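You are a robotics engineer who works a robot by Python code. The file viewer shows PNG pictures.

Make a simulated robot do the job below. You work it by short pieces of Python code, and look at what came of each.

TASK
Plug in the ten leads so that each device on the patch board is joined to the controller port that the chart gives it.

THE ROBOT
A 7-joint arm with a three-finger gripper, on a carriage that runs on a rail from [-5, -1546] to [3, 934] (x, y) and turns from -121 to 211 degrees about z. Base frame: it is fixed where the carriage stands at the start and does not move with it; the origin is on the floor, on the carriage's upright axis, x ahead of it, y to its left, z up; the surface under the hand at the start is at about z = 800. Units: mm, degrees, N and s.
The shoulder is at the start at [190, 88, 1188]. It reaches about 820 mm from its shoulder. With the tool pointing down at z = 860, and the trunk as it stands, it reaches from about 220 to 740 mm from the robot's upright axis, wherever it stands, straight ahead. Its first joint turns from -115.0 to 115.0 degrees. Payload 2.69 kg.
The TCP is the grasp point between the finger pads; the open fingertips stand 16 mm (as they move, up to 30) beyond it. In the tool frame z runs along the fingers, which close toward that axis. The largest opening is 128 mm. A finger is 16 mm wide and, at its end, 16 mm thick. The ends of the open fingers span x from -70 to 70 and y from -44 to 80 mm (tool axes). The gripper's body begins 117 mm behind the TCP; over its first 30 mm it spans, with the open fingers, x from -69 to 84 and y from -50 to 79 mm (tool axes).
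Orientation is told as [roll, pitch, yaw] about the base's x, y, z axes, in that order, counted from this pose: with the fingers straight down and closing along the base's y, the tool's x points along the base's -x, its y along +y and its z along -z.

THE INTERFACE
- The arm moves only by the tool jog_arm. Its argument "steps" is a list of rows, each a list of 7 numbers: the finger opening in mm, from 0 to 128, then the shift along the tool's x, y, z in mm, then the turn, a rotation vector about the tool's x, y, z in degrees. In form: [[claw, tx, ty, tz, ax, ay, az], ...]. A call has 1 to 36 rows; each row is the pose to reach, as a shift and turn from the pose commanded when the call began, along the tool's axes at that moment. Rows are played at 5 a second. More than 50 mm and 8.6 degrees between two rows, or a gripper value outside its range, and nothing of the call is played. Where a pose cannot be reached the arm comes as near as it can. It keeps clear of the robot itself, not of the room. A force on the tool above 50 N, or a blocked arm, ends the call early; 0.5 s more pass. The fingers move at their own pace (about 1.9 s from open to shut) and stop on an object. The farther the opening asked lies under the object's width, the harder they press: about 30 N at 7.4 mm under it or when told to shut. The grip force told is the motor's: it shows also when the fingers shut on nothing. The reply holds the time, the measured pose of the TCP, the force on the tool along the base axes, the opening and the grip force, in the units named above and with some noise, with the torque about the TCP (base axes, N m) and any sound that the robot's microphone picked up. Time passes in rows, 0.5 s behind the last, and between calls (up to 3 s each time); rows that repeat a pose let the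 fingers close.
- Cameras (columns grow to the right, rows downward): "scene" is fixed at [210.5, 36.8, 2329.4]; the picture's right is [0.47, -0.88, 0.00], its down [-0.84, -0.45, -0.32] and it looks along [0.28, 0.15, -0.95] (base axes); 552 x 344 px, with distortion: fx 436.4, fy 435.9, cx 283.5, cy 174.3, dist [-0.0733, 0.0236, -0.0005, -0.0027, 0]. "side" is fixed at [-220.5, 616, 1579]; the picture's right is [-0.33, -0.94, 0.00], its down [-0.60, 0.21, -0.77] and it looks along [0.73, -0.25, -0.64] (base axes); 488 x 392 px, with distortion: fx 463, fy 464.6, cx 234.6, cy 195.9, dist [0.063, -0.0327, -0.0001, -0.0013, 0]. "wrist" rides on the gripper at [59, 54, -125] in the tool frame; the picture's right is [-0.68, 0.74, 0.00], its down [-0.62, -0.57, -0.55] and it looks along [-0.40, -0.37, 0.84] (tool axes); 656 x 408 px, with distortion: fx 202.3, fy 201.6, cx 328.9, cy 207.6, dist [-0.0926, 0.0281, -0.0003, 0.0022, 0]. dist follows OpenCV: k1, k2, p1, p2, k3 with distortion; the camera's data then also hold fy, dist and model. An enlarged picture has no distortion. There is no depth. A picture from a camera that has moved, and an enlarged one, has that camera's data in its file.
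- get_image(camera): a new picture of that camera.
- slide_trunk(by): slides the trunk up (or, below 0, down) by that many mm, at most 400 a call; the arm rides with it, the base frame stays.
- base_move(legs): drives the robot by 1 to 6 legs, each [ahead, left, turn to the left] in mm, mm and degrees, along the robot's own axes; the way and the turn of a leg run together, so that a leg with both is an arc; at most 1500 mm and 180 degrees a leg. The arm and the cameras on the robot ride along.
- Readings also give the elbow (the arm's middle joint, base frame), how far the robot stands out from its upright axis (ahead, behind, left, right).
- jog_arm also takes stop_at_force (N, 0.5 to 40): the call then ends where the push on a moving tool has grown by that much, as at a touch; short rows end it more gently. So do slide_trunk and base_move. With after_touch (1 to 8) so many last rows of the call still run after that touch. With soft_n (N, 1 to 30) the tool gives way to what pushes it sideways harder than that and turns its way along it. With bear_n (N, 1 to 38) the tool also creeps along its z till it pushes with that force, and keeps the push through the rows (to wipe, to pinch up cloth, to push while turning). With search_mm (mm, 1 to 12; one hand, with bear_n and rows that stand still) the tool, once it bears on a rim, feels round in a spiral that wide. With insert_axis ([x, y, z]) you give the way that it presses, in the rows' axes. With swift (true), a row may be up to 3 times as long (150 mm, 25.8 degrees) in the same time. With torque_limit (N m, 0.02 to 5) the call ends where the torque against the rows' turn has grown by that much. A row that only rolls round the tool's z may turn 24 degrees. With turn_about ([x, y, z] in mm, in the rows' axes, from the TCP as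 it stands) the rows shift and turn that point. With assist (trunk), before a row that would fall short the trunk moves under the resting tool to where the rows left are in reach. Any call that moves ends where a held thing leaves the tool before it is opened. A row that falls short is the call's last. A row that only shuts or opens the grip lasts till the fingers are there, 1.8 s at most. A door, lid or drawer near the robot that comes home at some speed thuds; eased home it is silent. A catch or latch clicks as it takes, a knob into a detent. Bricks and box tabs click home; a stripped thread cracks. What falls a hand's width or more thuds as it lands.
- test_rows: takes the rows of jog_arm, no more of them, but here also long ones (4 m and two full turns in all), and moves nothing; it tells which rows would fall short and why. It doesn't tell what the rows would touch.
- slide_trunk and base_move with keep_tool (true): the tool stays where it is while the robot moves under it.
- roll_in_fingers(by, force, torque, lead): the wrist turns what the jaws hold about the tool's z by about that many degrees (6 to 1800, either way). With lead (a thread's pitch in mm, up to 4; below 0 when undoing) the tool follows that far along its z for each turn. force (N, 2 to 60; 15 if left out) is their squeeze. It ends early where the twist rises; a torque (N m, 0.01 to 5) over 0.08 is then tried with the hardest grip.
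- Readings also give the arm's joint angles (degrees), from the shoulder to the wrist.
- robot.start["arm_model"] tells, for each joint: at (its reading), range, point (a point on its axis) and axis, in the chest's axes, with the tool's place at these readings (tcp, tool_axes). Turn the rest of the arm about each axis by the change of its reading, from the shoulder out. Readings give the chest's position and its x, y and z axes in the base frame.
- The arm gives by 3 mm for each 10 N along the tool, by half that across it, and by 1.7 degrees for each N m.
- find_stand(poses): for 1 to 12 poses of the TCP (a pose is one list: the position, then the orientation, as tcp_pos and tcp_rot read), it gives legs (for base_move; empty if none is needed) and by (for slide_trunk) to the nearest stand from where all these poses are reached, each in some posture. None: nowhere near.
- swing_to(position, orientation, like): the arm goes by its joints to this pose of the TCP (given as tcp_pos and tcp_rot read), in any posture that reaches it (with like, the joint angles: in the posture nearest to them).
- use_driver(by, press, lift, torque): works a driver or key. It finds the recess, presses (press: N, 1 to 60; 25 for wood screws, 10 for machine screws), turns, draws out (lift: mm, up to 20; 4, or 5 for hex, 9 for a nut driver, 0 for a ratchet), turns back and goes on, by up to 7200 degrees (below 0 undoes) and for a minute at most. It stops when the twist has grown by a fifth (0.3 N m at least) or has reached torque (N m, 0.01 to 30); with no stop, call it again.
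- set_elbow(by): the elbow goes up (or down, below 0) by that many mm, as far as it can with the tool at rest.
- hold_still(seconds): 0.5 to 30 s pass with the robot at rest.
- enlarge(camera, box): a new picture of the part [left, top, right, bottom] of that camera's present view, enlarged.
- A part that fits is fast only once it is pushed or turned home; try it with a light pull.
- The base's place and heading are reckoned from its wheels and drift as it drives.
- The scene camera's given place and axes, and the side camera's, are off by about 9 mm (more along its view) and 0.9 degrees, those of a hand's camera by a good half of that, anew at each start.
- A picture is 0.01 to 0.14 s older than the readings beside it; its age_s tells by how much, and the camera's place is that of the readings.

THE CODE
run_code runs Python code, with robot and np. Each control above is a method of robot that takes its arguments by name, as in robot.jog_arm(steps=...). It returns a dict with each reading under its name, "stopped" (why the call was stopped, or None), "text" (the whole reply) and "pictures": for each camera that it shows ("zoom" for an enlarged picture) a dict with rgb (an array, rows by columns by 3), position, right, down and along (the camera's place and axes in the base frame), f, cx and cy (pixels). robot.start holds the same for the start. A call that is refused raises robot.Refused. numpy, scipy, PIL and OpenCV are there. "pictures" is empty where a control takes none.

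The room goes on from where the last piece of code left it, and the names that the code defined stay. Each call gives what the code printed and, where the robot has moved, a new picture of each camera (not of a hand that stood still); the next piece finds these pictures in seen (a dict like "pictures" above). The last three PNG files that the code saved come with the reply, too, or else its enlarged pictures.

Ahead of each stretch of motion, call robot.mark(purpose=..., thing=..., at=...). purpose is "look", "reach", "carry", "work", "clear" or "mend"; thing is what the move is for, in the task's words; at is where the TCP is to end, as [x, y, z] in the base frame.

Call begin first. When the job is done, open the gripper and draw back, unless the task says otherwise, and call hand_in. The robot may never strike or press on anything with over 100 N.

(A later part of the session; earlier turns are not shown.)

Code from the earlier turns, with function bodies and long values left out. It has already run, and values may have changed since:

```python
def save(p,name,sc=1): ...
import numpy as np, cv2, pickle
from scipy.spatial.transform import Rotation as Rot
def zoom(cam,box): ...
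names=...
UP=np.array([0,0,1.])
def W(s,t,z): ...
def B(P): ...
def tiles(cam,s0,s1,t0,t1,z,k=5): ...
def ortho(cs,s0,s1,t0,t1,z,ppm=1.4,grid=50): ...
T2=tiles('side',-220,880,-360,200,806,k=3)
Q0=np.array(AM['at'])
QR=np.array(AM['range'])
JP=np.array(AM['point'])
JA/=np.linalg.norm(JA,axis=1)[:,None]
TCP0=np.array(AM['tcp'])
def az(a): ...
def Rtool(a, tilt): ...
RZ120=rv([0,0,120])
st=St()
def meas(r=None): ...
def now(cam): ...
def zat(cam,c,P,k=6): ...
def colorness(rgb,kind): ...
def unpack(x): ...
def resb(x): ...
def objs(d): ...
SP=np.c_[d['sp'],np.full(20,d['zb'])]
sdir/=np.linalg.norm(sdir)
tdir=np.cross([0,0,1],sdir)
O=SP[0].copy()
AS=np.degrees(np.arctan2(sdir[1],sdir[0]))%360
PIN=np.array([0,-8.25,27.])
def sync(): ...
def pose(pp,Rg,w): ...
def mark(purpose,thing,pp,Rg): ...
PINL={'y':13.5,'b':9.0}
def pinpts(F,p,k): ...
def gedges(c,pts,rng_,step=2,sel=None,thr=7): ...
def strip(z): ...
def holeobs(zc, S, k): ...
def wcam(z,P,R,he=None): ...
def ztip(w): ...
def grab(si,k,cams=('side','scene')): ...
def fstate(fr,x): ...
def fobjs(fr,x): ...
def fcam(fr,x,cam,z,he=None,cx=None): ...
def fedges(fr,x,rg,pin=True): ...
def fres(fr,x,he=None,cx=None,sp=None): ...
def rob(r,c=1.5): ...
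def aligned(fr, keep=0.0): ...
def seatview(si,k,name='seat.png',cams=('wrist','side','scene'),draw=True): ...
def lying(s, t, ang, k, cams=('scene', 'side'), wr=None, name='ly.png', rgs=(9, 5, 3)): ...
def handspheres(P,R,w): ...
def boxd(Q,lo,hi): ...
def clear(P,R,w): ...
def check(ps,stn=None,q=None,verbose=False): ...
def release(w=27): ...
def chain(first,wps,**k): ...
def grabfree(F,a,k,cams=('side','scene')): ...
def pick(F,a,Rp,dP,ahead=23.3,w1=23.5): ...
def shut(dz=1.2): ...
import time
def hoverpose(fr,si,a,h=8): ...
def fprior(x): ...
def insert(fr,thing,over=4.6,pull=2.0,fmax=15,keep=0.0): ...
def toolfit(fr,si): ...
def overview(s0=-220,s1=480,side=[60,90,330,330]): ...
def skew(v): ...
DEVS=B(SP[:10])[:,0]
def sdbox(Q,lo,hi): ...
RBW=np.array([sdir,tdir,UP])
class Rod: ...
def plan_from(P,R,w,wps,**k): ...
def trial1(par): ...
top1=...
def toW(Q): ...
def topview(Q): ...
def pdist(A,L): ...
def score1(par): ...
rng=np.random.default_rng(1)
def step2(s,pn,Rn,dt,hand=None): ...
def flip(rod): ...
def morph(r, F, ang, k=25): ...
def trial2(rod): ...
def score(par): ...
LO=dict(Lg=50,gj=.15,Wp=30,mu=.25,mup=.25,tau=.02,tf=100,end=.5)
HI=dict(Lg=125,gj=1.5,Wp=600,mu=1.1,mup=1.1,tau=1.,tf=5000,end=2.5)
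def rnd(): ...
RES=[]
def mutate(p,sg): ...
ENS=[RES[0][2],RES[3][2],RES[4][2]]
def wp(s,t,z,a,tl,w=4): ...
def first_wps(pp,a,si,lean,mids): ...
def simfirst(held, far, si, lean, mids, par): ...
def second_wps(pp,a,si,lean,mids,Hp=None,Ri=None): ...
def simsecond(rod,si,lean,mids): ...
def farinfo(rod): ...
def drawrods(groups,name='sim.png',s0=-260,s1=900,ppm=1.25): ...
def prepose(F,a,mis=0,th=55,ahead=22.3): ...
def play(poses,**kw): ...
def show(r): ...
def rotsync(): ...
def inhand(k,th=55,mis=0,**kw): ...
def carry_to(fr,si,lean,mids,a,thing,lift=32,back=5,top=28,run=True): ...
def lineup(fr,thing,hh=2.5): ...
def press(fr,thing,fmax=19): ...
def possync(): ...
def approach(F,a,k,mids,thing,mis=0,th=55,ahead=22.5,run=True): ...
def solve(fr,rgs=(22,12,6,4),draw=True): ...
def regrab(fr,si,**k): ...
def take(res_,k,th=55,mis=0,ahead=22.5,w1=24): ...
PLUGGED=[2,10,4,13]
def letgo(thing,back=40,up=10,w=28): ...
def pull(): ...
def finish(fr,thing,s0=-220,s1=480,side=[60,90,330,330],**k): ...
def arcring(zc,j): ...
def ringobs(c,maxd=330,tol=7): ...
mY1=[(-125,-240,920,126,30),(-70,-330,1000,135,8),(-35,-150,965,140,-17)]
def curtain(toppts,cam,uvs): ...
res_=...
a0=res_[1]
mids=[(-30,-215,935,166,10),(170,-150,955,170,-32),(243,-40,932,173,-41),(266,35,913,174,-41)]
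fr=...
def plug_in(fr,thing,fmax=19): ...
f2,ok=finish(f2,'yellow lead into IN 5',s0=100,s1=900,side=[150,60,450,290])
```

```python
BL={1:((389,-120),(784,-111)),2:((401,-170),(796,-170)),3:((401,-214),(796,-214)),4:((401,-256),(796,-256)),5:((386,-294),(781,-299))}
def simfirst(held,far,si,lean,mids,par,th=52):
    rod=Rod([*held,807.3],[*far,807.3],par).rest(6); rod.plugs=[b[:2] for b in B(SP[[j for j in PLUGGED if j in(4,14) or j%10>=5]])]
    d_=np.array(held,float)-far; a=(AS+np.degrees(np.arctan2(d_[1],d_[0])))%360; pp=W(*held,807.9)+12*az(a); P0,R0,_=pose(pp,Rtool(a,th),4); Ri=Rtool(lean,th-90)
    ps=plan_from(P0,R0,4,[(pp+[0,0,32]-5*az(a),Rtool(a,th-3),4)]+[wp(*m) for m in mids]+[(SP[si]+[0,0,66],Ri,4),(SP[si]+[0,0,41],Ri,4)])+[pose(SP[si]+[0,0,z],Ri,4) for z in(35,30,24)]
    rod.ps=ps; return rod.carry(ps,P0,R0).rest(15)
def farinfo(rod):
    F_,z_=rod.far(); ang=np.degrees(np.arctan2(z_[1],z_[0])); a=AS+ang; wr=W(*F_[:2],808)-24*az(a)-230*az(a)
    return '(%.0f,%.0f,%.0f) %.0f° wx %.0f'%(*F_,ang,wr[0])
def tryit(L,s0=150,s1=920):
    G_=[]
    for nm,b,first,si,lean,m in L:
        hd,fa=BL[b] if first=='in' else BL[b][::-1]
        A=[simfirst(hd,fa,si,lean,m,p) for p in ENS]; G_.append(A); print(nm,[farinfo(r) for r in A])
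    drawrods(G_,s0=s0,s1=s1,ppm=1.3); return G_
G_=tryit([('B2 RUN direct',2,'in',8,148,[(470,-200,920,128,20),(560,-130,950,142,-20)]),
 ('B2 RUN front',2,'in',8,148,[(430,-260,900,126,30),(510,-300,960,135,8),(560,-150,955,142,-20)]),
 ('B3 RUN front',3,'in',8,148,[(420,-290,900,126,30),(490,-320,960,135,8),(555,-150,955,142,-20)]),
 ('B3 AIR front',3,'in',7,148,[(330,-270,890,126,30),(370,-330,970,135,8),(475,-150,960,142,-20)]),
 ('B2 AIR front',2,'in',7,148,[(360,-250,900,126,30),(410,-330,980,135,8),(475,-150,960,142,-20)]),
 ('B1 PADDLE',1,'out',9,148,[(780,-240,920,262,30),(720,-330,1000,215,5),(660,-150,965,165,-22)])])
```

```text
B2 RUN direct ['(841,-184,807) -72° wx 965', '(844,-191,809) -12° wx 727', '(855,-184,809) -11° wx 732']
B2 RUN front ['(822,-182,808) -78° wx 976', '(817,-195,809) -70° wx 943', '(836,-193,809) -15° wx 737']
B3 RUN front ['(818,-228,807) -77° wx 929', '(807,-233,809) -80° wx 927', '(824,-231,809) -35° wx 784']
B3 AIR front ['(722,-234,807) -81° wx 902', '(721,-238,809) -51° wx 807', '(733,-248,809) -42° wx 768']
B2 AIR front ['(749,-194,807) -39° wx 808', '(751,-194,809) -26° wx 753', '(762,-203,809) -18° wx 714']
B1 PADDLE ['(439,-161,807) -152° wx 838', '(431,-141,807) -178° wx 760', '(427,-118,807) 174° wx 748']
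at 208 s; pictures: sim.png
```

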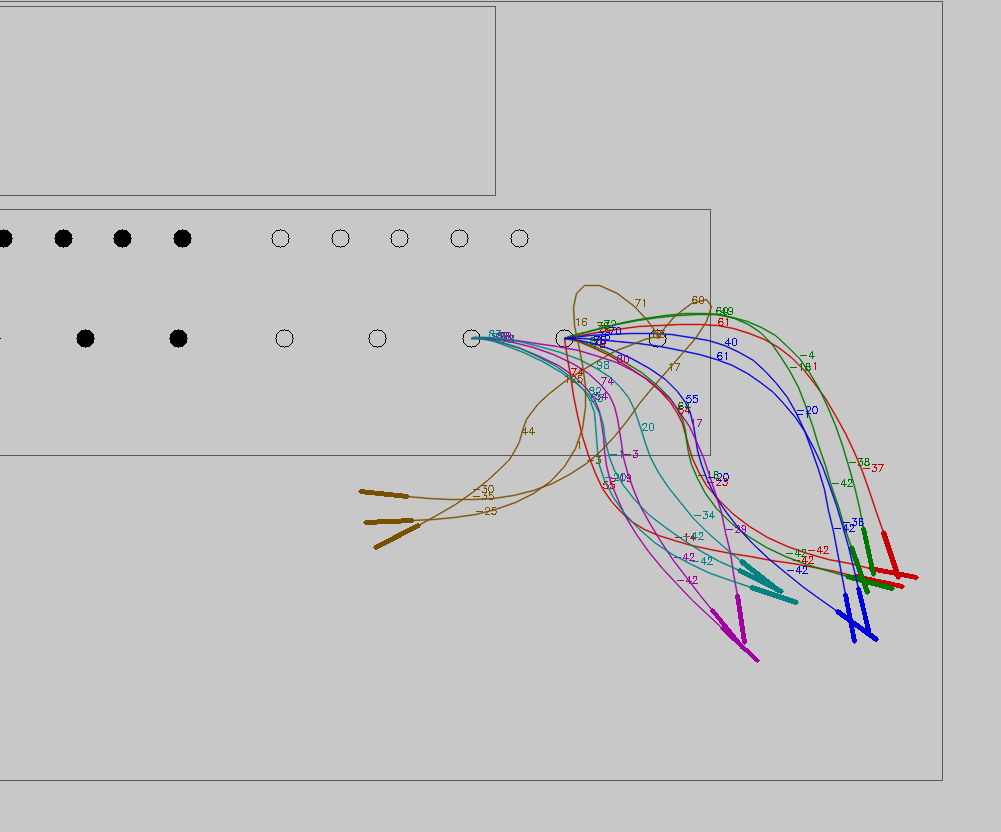

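```python
Tb=tiles('scene',330,860,-330,-90,806,k=5); imb=ortho(Tb,330,860,-330,-90,803,ppm=2,grid=0)
imy=ortho(T2,-200,320,-330,-90,803,ppm=2,grid=0)
def trace(im,s0,kind,a,b):
    f=np.clip(colorness(im,kind),0,1.); f[f<.45]=0; t=a[1]; out=[a]
    for s_ in np.arange(a[0]+6,b[0]-4,4.):
        c=int((s_-s0)*2); r0=int((-90-t)*2); rr=np.arange(max(r0-14,0),min(r0+15,len(f))); w_=f[rr,c]
        if w_.sum()>2: t=-90-(w_@rr/w_.sum())/2; out.append((s_,t))
    out=np.array(out+[b],float); ss=np.arange(a[0],b[0]+.1,1.); from scipy.ndimage import gaussian_filter1d
    return np.c_[ss,gaussian_filter1d(np.interp(ss,*out.T),4,mode='nearest')]
YL={1:((-131,-114),(266,-102)),2:((-141,-170),(254,-170)),3:((-141,-213),(254,-213)),4:((-141,-256),(254,-256)),5:((-141,-298),(254,-298))}
SH={('b',i):trace(imb,330,'b',*BL[i]) for i in BL}; SH.update({('y',i):trace(imy,-200,'y',*YL[i]) for i in YL})
print({k:round(float(np.linalg.norm(np.diff(v,axis=0),axis=1).sum())) for k,v in SH.items()})
_step2=step2
src_th0={}
def mkrod(key,first,par,n=24):
    c=SH[key] if first=='left' else SH[key][::-1]; L=np.r_[0,np.cumsum(np.linalg.norm(np.diff(c,axis=0),axis=1))]; u=np.linspace(0,L[-1],n+1); X=np.c_[np.interp(u,L,c[:,0]),np.interp(u,L,c[:,1]),np.zeros(n+1)]
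    rod=Rod([*c[0],807.3],[*c[-1],807.3],par,n); d=np.diff(X,axis=0); rod.l=np.linalg.norm(d,axis=1).mean(); d/=np.linalg.norm(d,axis=1)[:,None]; e=np.array([np.sign(d[0,0]),0,0])
    rod.R=np.array([np.c_[np.cross(UP,z),UP,z] for z in[e]+list(d)+[e]]); rod.th0=par.get('wav',1.)*Rot.from_matrix(np.einsum('nji,njk->nik',rod.R[:-1],rod.R[1:])).as_rotvec(); return rod
class _RotP:
    pass
def step3(s,pn,Rn,dt,hand=None):
    n=s.n; P=s.par; X=s.nodes(); zf=s.R[-1][:,2]; m=n+1
    wb=Rot.from_matrix(Rn@s.R[0].T).as_rotvec()/dt; vb=(pn-s.p0)/dt
    Rr=np.einsum('nji,njk->nik',s.R[:-1],s.R[1:]); v=np.c_[Rr[:,2,1]-Rr[:,1,2],Rr[:,0,2]-Rr[:,2,0],Rr[:,1,0]-Rr[:,0,1]]/2; sn=np.linalg.norm(v,axis=1); an=np.arctan2(sn,(np.einsum('nii->n',Rr)-1)/2)
    th=v*(an/np.maximum(sn,1e-9))[:,None]-s.th0; k=P['Lg']**3/s.l; Kl=np.tile([k,k,k*P['gj']],(m,1)); Kl[[0,-1]]*=P.get('end',1)
    f=-np.einsum('nij,nj->ni',s.R[:-1],Kl*th).ravel(); Kw=np.einsum('nij,nj,nkj->nik',s.R[:-1],Kl,s.R[:-1])
    A=np.zeros((m,3,m,3)); A[np.arange(m),:,np.arange(m),:]=Kw*(dt+P['tau']); A=A.reshape(3*m,3*m)
    def jac(Y,b): return (-skew((Y[:,None,:]-X[None])*(np.arange(m)[None]<=b[:,None])[...,None])).transpose(0,2,1,3).reshape(len(Y),3,3*m)
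    Cm=np.vstack([(X[:-1]+X[1:])/2,X[-1]+22*zf]); Wt=np.r_[np.full(n,s.l),P['Wp']]; J=jac(Cm,np.arange(m)); f-=Wt@J[:,2,:]
    v0=vb+(Cm-s.p0)@skew(wb).T; c=Wt*2e-4; Jf=J.reshape(-1,3*m); cc=np.repeat(c,3); A+=Jf.T@(Jf*cc[:,None]); f-=Jf.T@(cc*v0.ravel())
    if s.fix is not None:
        Y=np.array([X[-1],X[-1]+30*zf,X[-1]+30*s.R[-1][:,0]]); J=jac(Y,np.full(3,n)).reshape(-1,3*m); v0=(vb+np.cross(wb,Y-s.p0)).ravel(); kf=3000.
        A+=kf*dt*J.T@J; f+=kf*J.T@((s.fix-Y).ravel()-dt*v0)
    Y=np.vstack([X[1:],Cm[:-1],X[-1]+13*zf,X[-1]+33*zf,X[-1]+44*zf]); b=np.r_[np.arange(n),np.arange(n),n,n,n]; rad=np.r_[np.full(2*n,2.),6.3,6.3,2]
    if s.fix is not None: Y,b,rad=Y[:-3],b[:-3],rad[:-3]
    cs=[]; N=len(Y); zero=np.zeros((N,3))
    def add(d,nn,vel=zero):
        i=np.where(d-rad<5)[0]
        if len(i): cs.append((i,(d-rad)[i],nn[i],vel[i]))
    d,nn=sdbox(Y,[-900,-340,700],[1500,500,801]); d[n:2*n]=np.where(Y[n:2*n,1]>-330,99,d[n:2*n]); add(d,nn); add(*sdbox(Y,[-41,-90,700],[696,99,845.2]))
    if Y[:,1].max()>-55:
        sd=DEVS[np.abs(Y[:,:1]-DEVS).argmin(1)]; add(*sdbox(Y-np.c_[sd,0*sd,0*sd],[-14,-48,800],[14,-27,862]))
        nn=np.array([0,-.848,.53]); add(np.where((Y[:,0]>114)&(Y[:,0]<531)&(Y[:,2]<1064),(Y-[116,110,839])@nn,99),np.tile(nn,(N,1)))
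        for q in s.plugs:
            dv=Y-np.c_[np.full(N,q[0]),np.full(N,q[1]),np.clip(Y[:,2],845,868)]; dd=np.linalg.norm(dv,axis=1); add(dd-6.3,dv/dd[:,None])
    if hand is not None and s.hand is not None:
        H,hr=s.hand; dv=Y[:,None]-H[None]; dd=np.sqrt((dv*dv).sum(2)); j=(dd-hr).argmin(1); ii=np.arange(N)
        add(np.where(b>0,dd[ii,j]-hr[j],99),dv[ii,j]/dd[ii,j][:,None],((hand[0]-H)/dt)[j])
    s.hand=hand; om=s.om; tf=P.get('tf',0); di=np.arange(3*m)
    if cs:
        i,gap,nn,vo=[np.concatenate(a) for a in zip(*cs)]; Yc=Y[i]-nn*rad[i,None]; J=jac(Yc,b[i]); v0=vb+(Yc-s.p0)@skew(wb).T-vo
        mu=np.where(b[i]==n,P['mup'],P['mu']); kn=400.; Jn=np.einsum('ci,cij->cj',nn,J); vn0=(nn*v0).sum(1); Jt=J-nn[:,:,None]*Jn[:,None,:]; vt0=v0-nn*vn0[:,None]; Jtf=Jt.reshape(-1,3*m)
        act=gap<0.05; fn=np.maximum(-gap,0)*kn; vt=np.linalg.norm(vt0+Jt@om,axis=1)
    for it in range(6):
        A2=A.copy(); A2[di,di]+=np.repeat(tf/np.maximum(np.linalg.norm(om.reshape(m,3),axis=1),0.01),3)
        if cs:
            D=np.repeat(mu*np.minimum(fn,3000)/np.maximum(vt,0.3),3); a=act*kn
            om=np.linalg.solve(A2+dt*Jn.T@(Jn*a[:,None])+Jtf.T@(Jtf*D[:,None]),f-Jn.T@(a*(gap+dt*vn0))-Jtf.T@(D*vt0.ravel()))
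            g2=gap+dt*(vn0+Jn@om); fn=.5*fn+.5*np.maximum(-g2,0)*kn*act; act=g2<0; vt=np.linalg.norm(vt0+Jt@om,axis=1)
        else: om=np.linalg.solve(A2,f)
    s.om=om; wabs=wb+np.cumsum(om.reshape(m,3),0); s.R[1:]=Rot.from_rotvec(wabs*dt).as_matrix()@s.R[1:]; s.R[0]=Rn; s.p0=np.array(pn)
Rod.step=step3
_flip=flip
def flip(rod):
    r=_flip(rod); r.th0=-(rod.th0[::-1]*[1,-1,-1]); return r
_HS=handspheres(np.zeros(3),np.eye(3),15.5)
def carry2(s,ps,P0,R0,sub=10,settle=20,trace=None):
    def tb(P,R): return RBW@(P-O),RBW@R
    Pb,Rb=tb(P0,R0); rp=Rb.T@(s.p0-Pb); rR=Rb.T@s.R[0]; seq=[(P0,R0,16)]+list(ps)+[ps[-1]]*int(np.ceil(settle/sub)); s.hand=None
    for (Pa,Ra,_),(Pc,Rc,_) in zip(seq[:-1],seq[1:]):
        aa=np.arange(1,sub+1)/sub; Rs=Rot.from_rotvec(np.outer(aa,Rot.from_matrix(Rc@Ra.T).as_rotvec())).as_matrix()@Ra
        for a,Ri in zip(aa,Rs):
            Pb,Rb=tb(Pa+a*(Pc-Pa),Ri); s.step(Pb+Rb@rp,Rb@rR,0.2/sub,(Pb+_HS[0]@Rb.T,_HS[1]))
        if trace is not None: trace.append((s.nodes(),)+s.far())
    return s
Rod.carry=carry2
def firstpath(key,first,si,lean,mids,th,top=28,back=5):
    c=SH[key][0] if first=='left' else SH[key][-1]; a=(AS-180 if first=='left' else AS); pp=W(*c,807.9)+13*az(a); P0,R0,_=pose(pp,Rtool(a,th),4); Ri=Rtool(lean,th-90); hh=24+8.5+PINL[key[0]]
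    ps=plan_from(P0,R0,4,[(pp+[0,0,32]-back*az(a),Rtool(a,th-3),4)]+[wp(*m) for m in mids]+[(SP[si]+[0,0,hh+top],Ri,4),(SP[si]+[0,0,hh],Ri,4)])+[pose(SP[si]+[0,0,z],Ri,4) for z in(35,30,24)]
    return P0,R0,ps
def simf(key,first,si,lean,mids,th,par,top=28,plugs=()):
    P0,R0,ps=firstpath(key,first,si,lean,mids,th,top); rod=mkrod(key,first,par).rest(6); rod.plugs=[b[:2] for b in B(SP[list(plugs)])] if len(plugs) else []
    return rod.carry(ps,P0,R0).rest(10)
TR=[(('y',3),'left',2,144,[(-30,-135,975,122,14),(120,-18,940,142,-30)],55,(291,-243,-50),top1),
 (('y',4),'right',4,256,[(320,-210,875,289,38),(315,-70,915,272,-8)],55,(-8,-220,-138),np.array([(281,35),(262,50),(235,48),(205,24),(170,-5),(140,-45),(105,-85),(80,-140),(55,-170),(20,-198)],float)),
 (('y',2),'right',3,254,[(280,-170,878,287,36),(240,-65,918,268,-10)],55,(-118.5,-168,-153),np.array([(206,35),(185,44),(150,38),(95,20),(65,0),(35,-45),(5,-88),(-45,-120),(-85,-152)],float)),
 (('y',1),'left',0,148,mY1,51,(236,-146,22),np.array([(-20,30),(-25,38),(-15,0),(-8,-60),(5,-108),(35,-142),(80,-168),(135,-179),(175,-171),(205,-160)],float)),
 (('y',5),'right',1,252,[(215,-225,880,285,33),(112,-78,922,264,-14)],55,(-162.6,-285,-123),np.array([(58,32),(40,40),(10,32),(-20,5),(-50,-32),(-70,-70),(-85,-145),(-105,-190),(-140,-255)],float))]
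def score5(par):
    tot=0; info=[]
    for key,first,si,lean,mids,th,obs,tp in TR:
        try: rod=simf(key,first,si,lean,mids,th,par)
        except Exception as e: return 1e3,str(e),par
        F_,z_=rod.far(); ang=np.degrees(np.arctan2(z_[1],z_[0])); e=[np.hypot(*(F_[:2]-obs[:2])),abs((ang-obs[2]+180)%360-180),pdist(topview(rod.nodes()),tp).mean()]
        tot+=.4*min(e[0],60)+.6*min(e[1],40)+min(e[2],40); info.append([int(round(v)) for v in e])
    return float(tot),info,par
t0=time.time()
for p in ENS: print(score5(p)[:2],round(time.time()-t0))
```

```text
{('b', 1): 399, ('b', 2): 399, ('b', 3): 396, ('b', 4): 399, ('b', 5): 398, ('y', 1): 400, ('y', 2): 398, ('y', 3): 398, ('y', 4): 399, ('y', 5): 397}
(64.6559986120534, [[17, 7, 10], [1, 2, 7], [3, 6, 5], [7, 4, 7], [9, 5, 7]]) 7
(91.87435689405577, [[18, 2, 17], [13, 4, 7], [14, 6, 7], [10, 5, 10], [16, 4, 9]]) 13
(129.20086886805248, [[61, 23, 15], [16, 8, 6], [18, 3, 22], [11, 1, 9], [15, 6, 4]]) 21
at 208 s; pictures: 965_zoom.png, 966_zoom.png, 967_zoom.png
```

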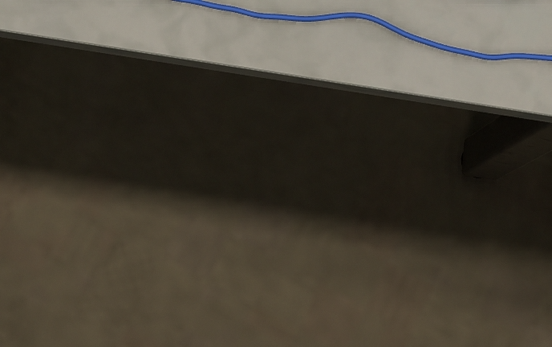

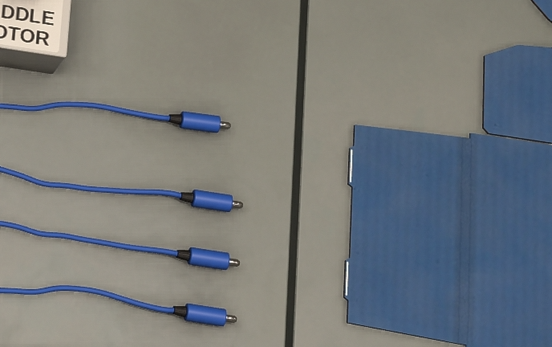

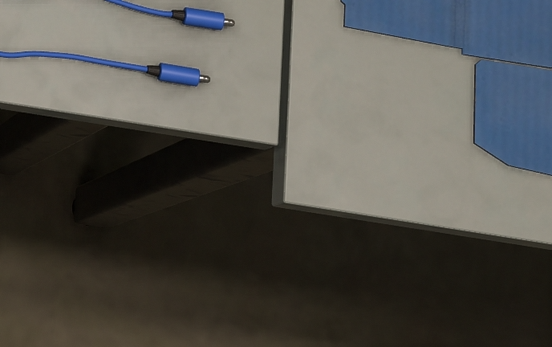

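```python
LO.update(wav=.6,Lg=90); HI.update(wav=1.4,Lg=135,mup=1.4)
R5=[score5(dict(ENS[0],wav=1.)),score5(dict(RES[1][2],wav=1.)),score5(dict(RES[5][2],wav=1.))]; t0=time.time()
while time.time()-t0<420:
    R5.sort(key=lambda a:a[0]); R5.append(score5(mutate(R5[int(min(rng.exponential(1.5),len(R5)-1))][2],.12)))
R5.sort(key=lambda a:a[0]); print(len(R5))
for o in R5[:10]: print(round(o[0],1),o[1],{k:round(v,2) for k,v in o[2].items()})
```

```text
68
63.9 [[14, 7, 10], [2, 5, 5], [1, 9, 7], [5, 7, 7], [7, 8, 3]] {'Lg': 108.01, 'gj': 0.7, 'Wp': 86.87, 'mu': 0.57, 'mup': 1.3, 'tau': 0.02, 'tf': 1234.05, 'end': 1.79, 'wav': 0.93}
64.7 [[17, 7, 10], [1, 2, 7], [3, 6, 5], [7, 4, 7], [9, 5, 7]] {'Lg': 109.62, 'gj': 0.9, 'Wp': 88.29, 'mu': 0.64, 'mup': 1.42, 'tau': 0.02, 'tf': 887.76, 'end': 1.64, 'wav': 1.0}
69.2 [[16, 6, 13], [3, 5, 6], [4, 9, 8], [9, 6, 5], [5, 7, 3]] {'Lg': 111.22, 'gj': 0.51, 'Wp': 144.61, 'mu': 0.76, 'mup': 1.47, 'tau': 0.1, 'tf': 1312.5, 'end': 1.75, 'wav': 0.98}
71.1 [[15, 4, 17], [1, 4, 5], [2, 8, 6], [5, 8, 7], [8, 7, 4]] {'Lg': 106.6, 'gj': 0.66, 'Wp': 81.74, 'mu': 0.55, 'mup': 1.45, 'tau': 0.02, 'tf': 1209.42, 'end': 1.78, 'wav': 0.98}
71.5 [[17, 4, 15], [3, 3, 6], [5, 7, 7], [12, 4, 6], [8, 5, 6]] {'Lg': 111.08, 'gj': 0.52, 'Wp': 118.24, 'mu': 0.83, 'mup': 1.51, 'tau': 0.02, 'tf': 1375.22, 'end': 1.51, 'wav': 0.95}
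74.9 [[14, 7, 12], [3, 7, 6], [3, 10, 9], [8, 7, 6], [4, 10, 5]] {'Lg': 110.3, 'gj': 0.61, 'Wp': 79.39, 'mu': 0.72, 'mup': 1.37, 'tau': 0.03, 'tf': 1620.57, 'end': 1.44, 'wav': 0.95}
77.2 [[16, 5, 18], [6, 5, 6], [7, 8, 8], [11, 5, 5], [7, 6, 4]] {'Lg': 110.94, 'gj': 0.62, 'Wp': 130.72, 'mu': 0.63, 'mup': 1.28, 'tau': 0.03, 'tf': 1564.12, 'end': 1.27, 'wav': 0.9}
77.5 [[17, 4, 20], [1, 3, 6], [3, 7, 5], [6, 9, 8], [9, 5, 8]] {'Lg': 105.95, 'gj': 0.49, 'Wp': 122.98, 'mu': 0.6, 'mup': 1.22, 'tau': 0.02, 'tf': 1316.17, 'end': 1.77, 'wav': 1.1}
79.3 [[17, 5, 19], [1, 3, 6], [3, 8, 6], [4, 10, 9], [9, 6, 6]] {'Lg': 106.62, 'gj': 1.18, 'Wp': 188.22, 'mu': 0.82, 'mup': 0.99, 'tau': 0.03, 'tf': 1149.06, 'end': 1.85, 'wav': 0.85}
85.1 [[15, 11, 19], [4, 3, 8], [6, 7, 5], [5, 7, 8], [12, 4, 9]] {'Lg': 104.44, 'gj': 0.8, 'Wp': 91.36, 'mu': 0.41, 'mup': 1.53, 'tau': 0.04, 'tf': 809.2, 'end': 1.52, 'wav': 1.12}
at 208 s; pictures: none, as the robot has not moved
```

```python
ENS=[R5[0][2],R5[1][2],R5[2][2],R5[8][2]]
def farinfo(rod):
    F_,z_=rod.far(); ang=np.degrees(np.arctan2(z_[1],z_[0])); a=AS+ang; wr=W(*F_[:2],808)-24*az(a)-223*az(a)
    return '(%.0f,%.0f,%.0f) %.0f° wx %.0f'%(*F_,ang,wr[0])
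def pathinfo(ps):
    wr=np.array([P-280*R[:,2] for P,R,w in ps]); cl=[clear(P,R,16) for P,R,w in ps[:-4]]
    return 'rows %d wx %.0f wy %.0f..%.0f wz %.0f clear %.0f'%(len(ps),wr[:,0].max(),wr[:,1].min(),wr[:,1].max(),wr[:,2].max(),min(min(c.values()) for c in cl))
def tryit(L,s0=150,s1=920,ens=None):
    G_=[]
    for nm,b,first,si,lean,m,th in L:
        A=[simf(('b',b),first,si,lean,m,th,p,top=22) for p in(ens or ENS)]; G_.append(A); print(nm,[farinfo(r) for r in A],pathinfo(firstpath(('b',b),first,si,lean,m,th,22)[2]))
    drawrods(G_,s0=s0,s1=s1,ppm=1.3); return G_
G_=tryit([('B2 RUN low yaw',2,'left',8,135,[(440,-190,850,70,45),(540,-110,900,70,25),(578,-45,925,105,-12)],50),
 ('B2 RUN front yaw',2,'left',8,135,[(420,-260,860,100,42),(500,-230,890,55,35),(560,-110,910,60,20),(580,-45,925,105,-12)],50),
 ('B3 RUN low yaw',3,'left',8,135,[(440,-230,850,70,45),(540,-120,900,60,25),(578,-45,925,105,-12)],50),
 ('B2 AIR drag yaw',2,'left',7,130,[(320,-230,850,110,45),(380,-200,870,60,40),(480,-110,910,60,20),(508,-45,925,100,-12)],50),
 ('B3 AIR drag yaw',3,'left',7,130,[(290,-260,850,110,45),(370,-220,870,55,40),(480,-110,910,55,20),(508,-45,925,100,-12)],50),
 ('B3 BUZ drag yaw',3,'left',6,125,[(200,-260,850,110,45),(290,-220,870,55,40),(410,-110,910,55,20),(436,-45,925,95,-12)],50)])
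```

```text
B2 RUN low yaw ['(880,-167,808) -9° wx 750', '(879,-165,808) -5° wx 733', '(859,-173,807) -4° wx 716', '(853,-178,807) -6° wx 716'] rows 28 wx 788 wy -74..195 wz 1229 clear 12
B2 RUN front yaw ['(856,-166,808) -1° wx 707', '(846,-171,808) 2° wx 690', '(836,-177,807) 0° wx 686', '(833,-180,808) -2° wx 693'] rows 32 wx 787 wy -101..195 wz 1229 clear 12
B3 RUN low yaw ['(869,-220,807) -48° wx 859', '(869,-218,807) -47° wx 857', '(853,-224,807) -55° wx 875', '(847,-231,807) -56° wx 869'] rows 30 wx 786 wy -87..195 wz 1229 clear 12
B2 AIR drag yaw ['(770,-176,808) -1° wx 671', '(771,-176,808) 1° wx 665', '(758,-179,808) 1° wx 656', '(757,-185,808) -3° wx 666'] rows 32 wx 771 wy -37..274 wz 1229 clear 12
B3 AIR drag yaw ['(747,-226,809) -16° wx 678', '(747,-221,807) -12° wx 667', '(734,-224,807) -12° wx 660', '(731,-234,808) -17° wx 669'] rows 34 wx 771 wy -52..274 wz 1229 clear 12
B3 BUZ drag yaw ['(664,-230,809) -15° wx 645', '(664,-224,807) -12° wx 634', '(650,-226,807) -11° wx 625', '(646,-238,808) -17° wx 637'] rows 36 wx 753 wy -52..353 wz 1229 clear 12
at 208 s; pictures: sim.png
```

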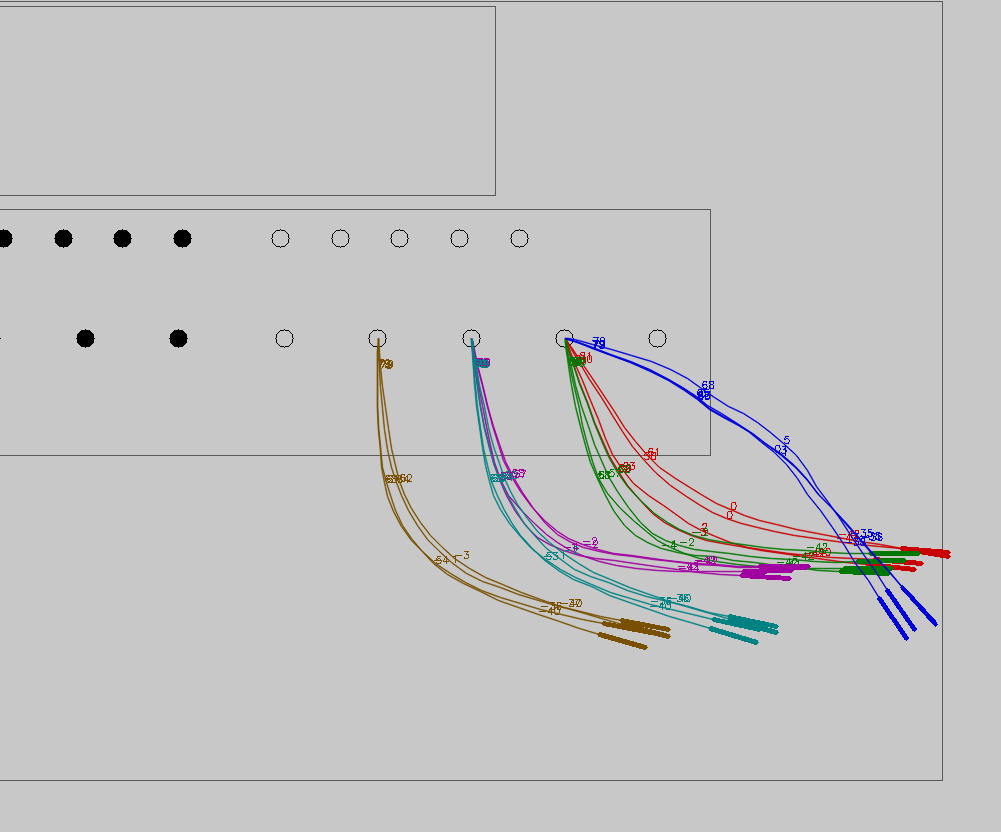

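```python
import inspect
print(PIN,PINL,st.r['text'])
overview(-220,920,side=[100,40,488,330])
```

```text
[ 0.   -8.25 27.  ] {'y': 13.5, 'b': 9.0} time: 206.8
tcp_pos: [776.2, 353.5, 924.0]
tcp_rot: [27.5, -32.2, -45.5]
force: [-0.4, 1.2, -0.4]
wrist_torque: [-0.01, 0.01, 0.05]
width: 27.9
grip_force: 0.1
joint angles: [-45.5, 39.0, 44.7, 87.2, -37.7, 10.1, 74.3]
elbow: [397.1, 331.4, 1264.3]
joints allow a turn about the tool's z of: [140.0, -290.0]
trunk travel left (down, up): [-702.0, 288.0]
robot x, y, heading: [1.2, 197.1, 0.1]
stands out: [814.0, 219.0, 947.0, 1953.0]
chest position: [1.8, 196.3, 1084.7]
chest axes: [[1.0, 0.0, -0.0001], [0.0, 1.0, 0.0], [0.0001, 0.0, 1.0]]
at 208 s; pictures: top.png, side.png
```

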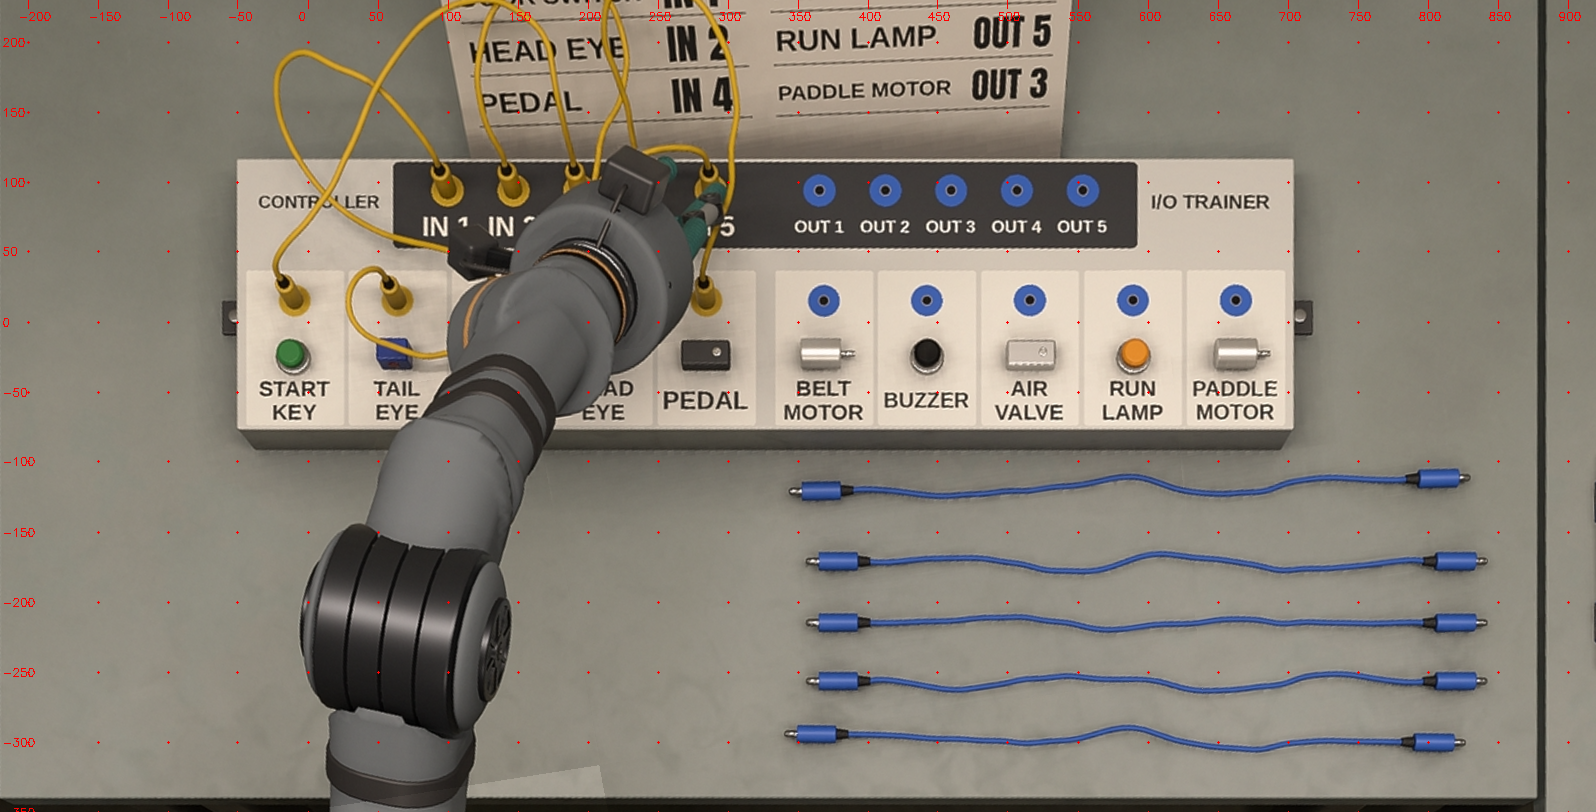

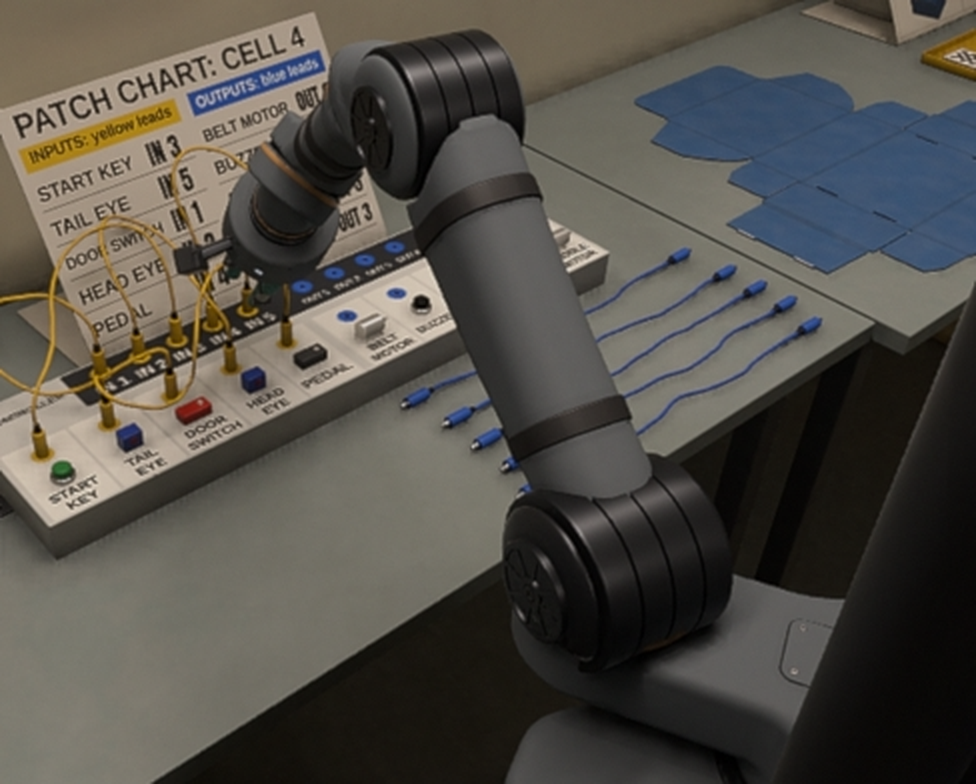

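```python
import time,os
print(np.round(JP,1)); print(np.round(JA,2)); print(Q0,QR,TCP0); print(os.cpu_count())
t0=time.time(); r_=simf(('b',2),'left',8,135,[(420,-260,860,100,42),(500,-230,890,55,35),(560,-110,910,60,20),(580,-45,925,105,-12)],50,ENS[0],top=22); print(farinfo(r_),time.time()-t0)
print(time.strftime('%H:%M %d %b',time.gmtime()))
print(O,sdir,tdir)
for j in range(5,10): print(names[j],SP[j].round(0))
for j in range(15,20): print(names[j],SP[j].round(0))
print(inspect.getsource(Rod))
```

```text
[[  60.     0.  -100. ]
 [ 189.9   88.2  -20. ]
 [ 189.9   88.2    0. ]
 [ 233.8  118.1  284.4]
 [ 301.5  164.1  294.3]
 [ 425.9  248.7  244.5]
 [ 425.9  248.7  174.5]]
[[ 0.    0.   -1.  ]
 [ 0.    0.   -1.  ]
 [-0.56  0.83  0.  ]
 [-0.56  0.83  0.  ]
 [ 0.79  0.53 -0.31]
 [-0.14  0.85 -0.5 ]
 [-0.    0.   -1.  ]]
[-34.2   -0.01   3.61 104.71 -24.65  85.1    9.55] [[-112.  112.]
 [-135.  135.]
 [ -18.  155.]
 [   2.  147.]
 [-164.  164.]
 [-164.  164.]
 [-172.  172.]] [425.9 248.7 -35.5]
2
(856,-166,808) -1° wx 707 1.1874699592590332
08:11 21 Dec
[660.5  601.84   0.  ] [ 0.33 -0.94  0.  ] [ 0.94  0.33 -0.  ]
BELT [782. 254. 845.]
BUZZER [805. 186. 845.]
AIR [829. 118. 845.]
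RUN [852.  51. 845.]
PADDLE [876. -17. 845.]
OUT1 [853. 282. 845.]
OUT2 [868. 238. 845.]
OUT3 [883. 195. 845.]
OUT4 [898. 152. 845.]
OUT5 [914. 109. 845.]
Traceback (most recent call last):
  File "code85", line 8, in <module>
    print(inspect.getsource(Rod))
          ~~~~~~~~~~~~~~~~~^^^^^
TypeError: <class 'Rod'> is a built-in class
at 208 s; pictures: none, as the robot has not moved
```

```python
F1,a1,_=lying(352,-120,180,'b',cams=('scene','side'),name='ly.png')
for th in (44,48,52,55):
    for mis in (0,-8,-12,-16):
        Rp,G,pre=prepose(F1,a1,mis,th,23.3); P,R,_=pose(G,Rp,22)
        print(th,mis,{k:round(v,1) for k,v in clear(P,R,22).items() if k in('board','table')},'wrist',(P-280*R[:,2]).round(0))
P,R=meas()
c=now('wrist'); save(c,'wr.png',2) if False else None
z=zat('side',now('side'),P,k=6); save(z,'z1.png',2)
z=zat('wrist',now('wrist'),P,k=2); save(z,'z2.png',2)
```

```text
plug front [ 352.33 -120.7   806.94] heading -178.9 az 110.3 pitch 0.5 [60, 38]
44 0 {'table': 1.6, 'board': -3.8} wrist [ 742.   13. 1034.]
44 -8 {'table': 1.6, 'board': -0.2} wrist [ 715.    5. 1034.]
44 -12 {'table': 1.6, 'board': 1.7} wrist [ 700.    2. 1034.]
44 -16 {'table': 1.6, 'board': 3.7} wrist [ 686.    1. 1034.]
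48 0 {'table': 1.3, 'board': -3.8} wrist [ 748.   -1. 1019.]
48 -8 {'table': 1.3, 'board': -0.1} wrist [ 718.  -10. 1019.]
48 -12 {'table': 1.3, 'board': 1.9} wrist [ 703.  -13. 1019.]
48 -16 {'table': 1.3, 'board': 4.0} wrist [ 687.  -14. 1019.]
52 0 {'table': 1.0, 'board': -4.4} wrist [ 753.  -15. 1003.]
52 -8 {'table': 1.0, 'board': 0.1} wrist [ 721.  -24. 1003.]
52 -12 {'table': 1.0, 'board': 2.1} wrist [ 705.  -27. 1003.]
52 -16 {'table': 1.0, 'board': 4.3} wrist [ 688.  -29. 1003.]
55 0 {'table': 0.7, 'board': -4.4} wrist [756. -24. 991.]
55 -8 {'table': 0.7, 'board': 0.1} wrist [723. -33. 991.]
55 -12 {'table': 0.7, 'board': 2.3} wrist [706. -37. 991.]
55 -16 {'table': 0.7, 'board': 4.5} wrist [689. -38. 991.]
at 208 s; pictures: ly.png, z1.png, z2.png
```

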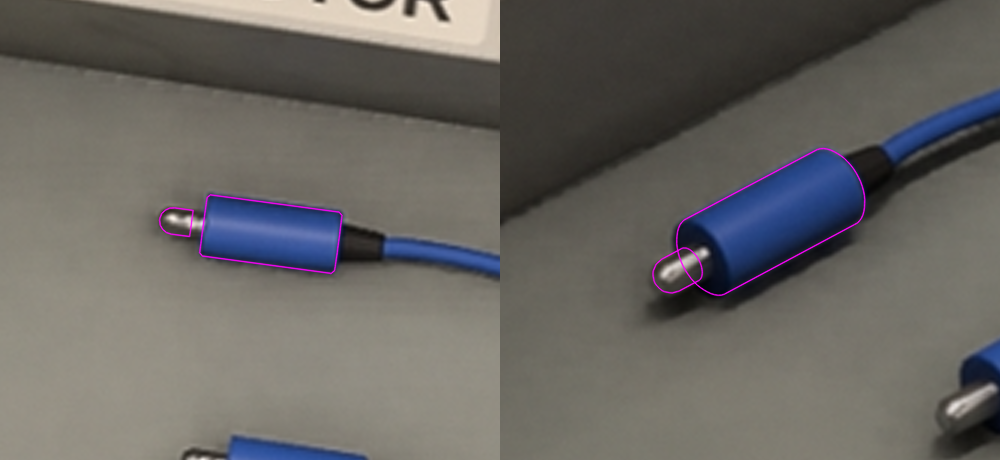

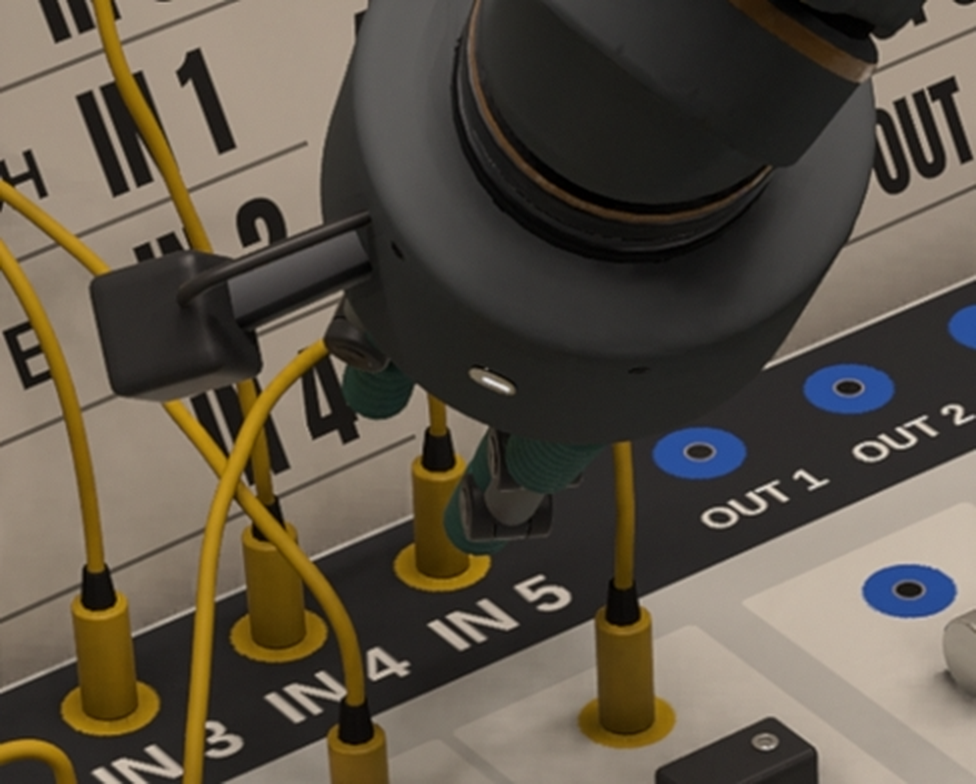

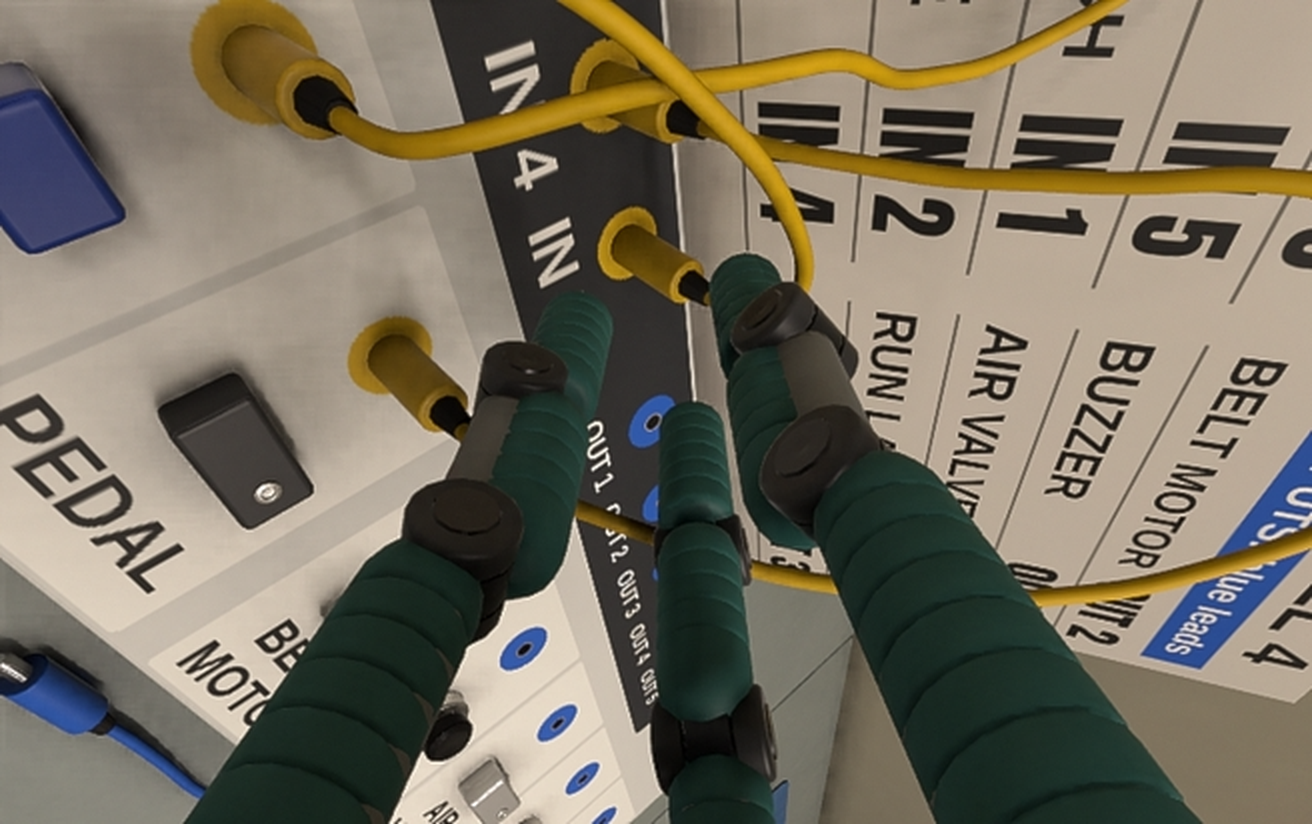

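```python
YB,ZC=85.,1070.
def rdist(Wp):
    Wp=np.atleast_2d(Wp); return np.hypot(np.hypot(Wp[:,0]-60,Wp[:,1]-YB)-157,Wp[:,2]-ZC)
def simq(key,first,si,lean,mids,th,par,top=22,plugs=(),n=24,sub=10,ps=None):
    P0,R0,ps=ps or firstpath(key,first,si,lean,mids,th,top); rod=mkrod(key,first,par,n).rest(6); rod.plugs=[b[:2] for b in B(SP[list(plugs)])] if len(plugs) else []
    return rod.carry(ps,P0,R0,sub=sub).rest(10)
def farpick(rod,th=50):
    F_,z_=rod.far(); ang=np.degrees(np.arctan2(z_[1],z_[0])); a=AS+ang; pp=W(*F_[:2],807.9)-23.5*az(a); P,R,_=pose(pp,Rtool(a,th),24)
    return F_,ang,float(rdist(P-280*R[:,2])[0]),clear(P,R,26)['board'],pp
def pinfo(ps):
    wr=np.array([P-280*R[:,2] for P,R,w in ps]); cl=[min(clear(P,R,16).values()) for P,R,w in ps[2:-4]]
    return len(ps),float(rdist(wr).max()),float(min(cl))
def show_(rod):
    F_,ang,d,cb,_=farpick(rod); return '(%.0f,%.0f,%.0f) %.0f° d%.0f c%.0f'%(*F_,ang,d,cb)
m=[(420,-260,860,100,42),(500,-240,885,55,35),(550,-165,910,85,0),(575,-90,925,128,-28)]
for n,sub in((24,10),(24,5),(18,5),(16,4),(14,3)):
    t0=time.time(); print(n,sub,[show_(simq(('b',2),'left',8,135,m,50,p,n=n,sub=sub)) for p in ENS],(time.time()-t0)/4)
print(pinfo(firstpath(('b',2),'left',8,135,m,50,22)[2]))
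```

```text
24 10 ['(855,-166,808) -0° d497 c56', '(851,-156,808) 5° d483 c54', '(835,-168,808) 3° d475 c54', '(832,-181,808) -2° d482 c55'] 1.1156285405158997
24 5 ['(853,-165,808) 0° d495 c55', '(852,-154,808) 6° d484 c54', '(834,-169,807) 3° d474 c54', '(829,-181,808) -2° d481 c55'] 0.6037210822105408
18 5 ['(854,-165,808) 0° d496 c56', '(854,-154,808) 6° d486 c54', '(833,-170,807) 2° d474 c54', '(829,-181,808) -3° d481 c55'] 0.5039994120597839
16 4 ['(852,-165,808) 0° d494 c55', '(853,-155,808) 5° d485 c54', '(833,-170,807) 2° d474 c54', '(829,-181,808) -3° d482 c54'] 0.4282488226890564
14 3 ['(850,-166,808) 1° d491 c55', '(853,-154,808) 6° d485 c55', '(833,-170,807) 3° d473 c54', '(829,-179,807) -2° d481 c54'] 0.3314472436904907
(31, 507.5112311469651, 18.227266438255054)
at 208 s; pictures: none, as the robot has not moved
```

```python
import multiprocessing as mp, pickle
def polyd(p,c):
    a,b=c[:-1],c[1:]; d=b-a; u=np.clip(((p-a)*d).sum(1)/(d*d).sum(1),0,1); return np.linalg.norm(a+u[:,None]*d-p,axis=1).min()
def leadline(i):
    c=SH[('b',i)]; return np.r_[[c[0]-[46,0]],c,[c[-1]+[46,0]]]
def cost1(T,x,ens=None,verbose=False):
    mids=[tuple(r) for r in x[1:].reshape(-1,5)]; lean=float(np.clip(x[0],*T['lean'])); key=('b',T['b'])
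    sv=list(PLUGGED); PLUGGED[:]=sv+[p for p in T['plugs'] if p not in sv]
    try:
        pp_=firstpath(key,T['first'],T['si'],lean,mids,T['th'],22); n,d,cl=pinfo(pp_[2])
        low=min((P+R@RZ120.T@PIN)[2] for P,R,w in pp_[2][3:])
        c=.12*n+(max(d-504,0)/3)**2+(max(12-cl,0)/2)**2+((x[0]-lean)/3)**2+(max(845-low,0)/5)**2
        if c>T.get('cut',150): return c+100
        cs=[];rods=[]
        for par in(ens or ENS):
            rod=simq(key,T['first'],T['si'],lean,mids,T['th'],par,plugs=T['plugs'],n=14,sub=3,ps=pp_); F_,ang,dd,cb,pp=farpick(rod); rods.append(rod); q=B(pp)[0][:2]; X=rod.nodes()
            od=min([min(polyd(q,leadline(i)),polyd(F_[:2],leadline(i))+8) for i in T['obst']]+[99])
            e=[max(dd-478,0)/8,max(F_[0]-835,0)/10,max(-290-F_[1],0)/8,max(14-cb,0)/4,max(F_[2]-809,0)/3,max(35-od,0)/6,max(-325-X[:,1].min(),0)/15]
            cs.append(sum(v*v if v<3 else 6*v-9 for v in e))
        if verbose: print('rows %d d %.0f clear %.0f'%(n,d,cl),[show_(r) for r in rods],np.round(cs,1)); return rods
        return c+.5*np.mean(cs)+.5*max(cs)
    finally: PLUGGED[:]=sv
def es(T,x0,gens,seed=0,lam=12,sc=1.,fn=None,cost=None):
    cost=cost or cost1; rg=np.random.default_rng(seed); x=np.array(x0,float); sg=np.r_[4,np.tile([35,22,10,14,7],(len(x)-1)//5)]*sc; best=(cost(T,x),x.copy()); mu=4; w=np.log(mu+.5)-np.log(np.arange(1,mu+1)); w/=w.sum(); s=1.
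    for g in range(gens):
        Z=rg.standard_normal((lam,len(x)))*(rg.random((lam,len(x)))<.6); X=x+Z*sg*s; f=[]
        for xx in X:
            try: f.append(cost(T,xx))
            except Exception: f.append(1e4)
        f=np.nan_to_num(np.array(f),nan=1e4); X=np.r_[X,[best[1]]]; f=np.r_[f,best[0]]; o=np.argsort(f); x=w@X[o[:mu]]
        if f[o[0]]<best[0]: best=(f[o[0]],X[o[0]].copy()); s=min(s*1.05,1.3)
        else: s=max(s*.85,.25)
        if fn: pickle.dump((g,s,best),open(fn+'.tmp','wb')); os.replace(fn+'.tmp',fn)
    return best
TK={}
def task(nm,b,first,si,lean,obst,plugs,l0,m,th=50): TK[nm]=dict(b=b,first=first,si=si,lean=lean,obst=obst,plugs=plugs,th=th,x0=np.r_[l0,np.ravel(m)].astype(float))
task('run2',2,'left',8,(132,150),[1,3,4,5],[],135,[(400,-250,860,100,42),(490,-235,885,55,35),(550,-170,910,85,0),(575,-90,925,128,-28)])
task('buz3',3,'left',6,(125,150),[1,4,5],[8,19],128,[(220,-250,855,110,45),(300,-220,875,55,40),(400,-130,910,80,0),(432,-70,925,122,-28)])
task('belt4',4,'left',5,(144,150),[1,5],[8,19,6,18],146,[(170,-260,855,110,45),(240,-210,875,55,40),(330,-110,910,80,0),(362,-60,925,135,-28)])
task('pad1',1,'right',9,(144,150),[5],[8,19,6,18,5,16],146,[(840,-230,860,300,45),(780,-290,885,360,35),(680,-220,915,440,0),(660,-100,930,500,-32)],th=52)
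task('air5',5,'left',7,(144,150),[],[8,19,6,18,5,16,9,17],146,[(300,-260,855,110,45),(380,-220,875,55,40),(480,-140,910,85,0),(505,-70,925,135,-28)])
G_=[]
for nm,T in TK.items(): print(nm,end=' '); G_.append(cost1(dict(T,cut=1e9),T['x0'],verbose=True))
drawrods(G_,s0=100,s1=920,ppm=1.3)
def bg(names,gens=20,seed=0,sc=1.,cost=None):
    def work():
        for nm in names: es(TK[nm],TK[nm]['x0'],gens,seed,sc=sc,fn='es_%s.pk'%nm,cost=cost)
        os._exit(0)
    p=mp.get_context('fork').Process(target=work,daemon=True); p.start(); return p
```

```text
run2 rows 31 d 508 clear 18 ['(835,-170,808) 2° d475 c54', '(836,-163,808) 6° d469 c54', '(822,-168,808) 5° d460 c56', '(822,-179,808) -0° d471 c56'] [0. 0. 0. 0.]
buz3 rows 34 d 521 clear 20 ['(676,-220,809) -14° d440 c68', '(677,-216,808) -10° d428 c71', '(665,-218,807) -10° d423 c72', '(663,-230,808) -15° d436 c74'] [0. 0. 0. 0.]
belt4 rows 37 d 505 clear 16 ['(619,-269,807) -60° d563 c33', '(622,-267,807) -58° d559 c33', '(613,-264,807) -60° d566 c33', '(613,-271,807) -62° d565 c33'] [54.6 52.1 56.7 56.3]
pad1 rows 42 d 528 clear 17 ['(456,-139,809) 164° d513 c29', '(455,-133,809) 162° d509 c25', '(448,-126,808) 159° d497 c21', '(448,-130,808) 163° d513 c21'] [17.5 14.1  5.6 17.1]
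air5 rows 33 d 496 clear 16 ['(749,-290,807) -61° d592 c38', '(751,-292,807) -59° d585 c41', '(743,-295,807) -62° d592 c39', '(744,-297,807) -61° d584 c41'] [76.7 71.4 76.6 71.6]
at 208 s; pictures: sim.png
```

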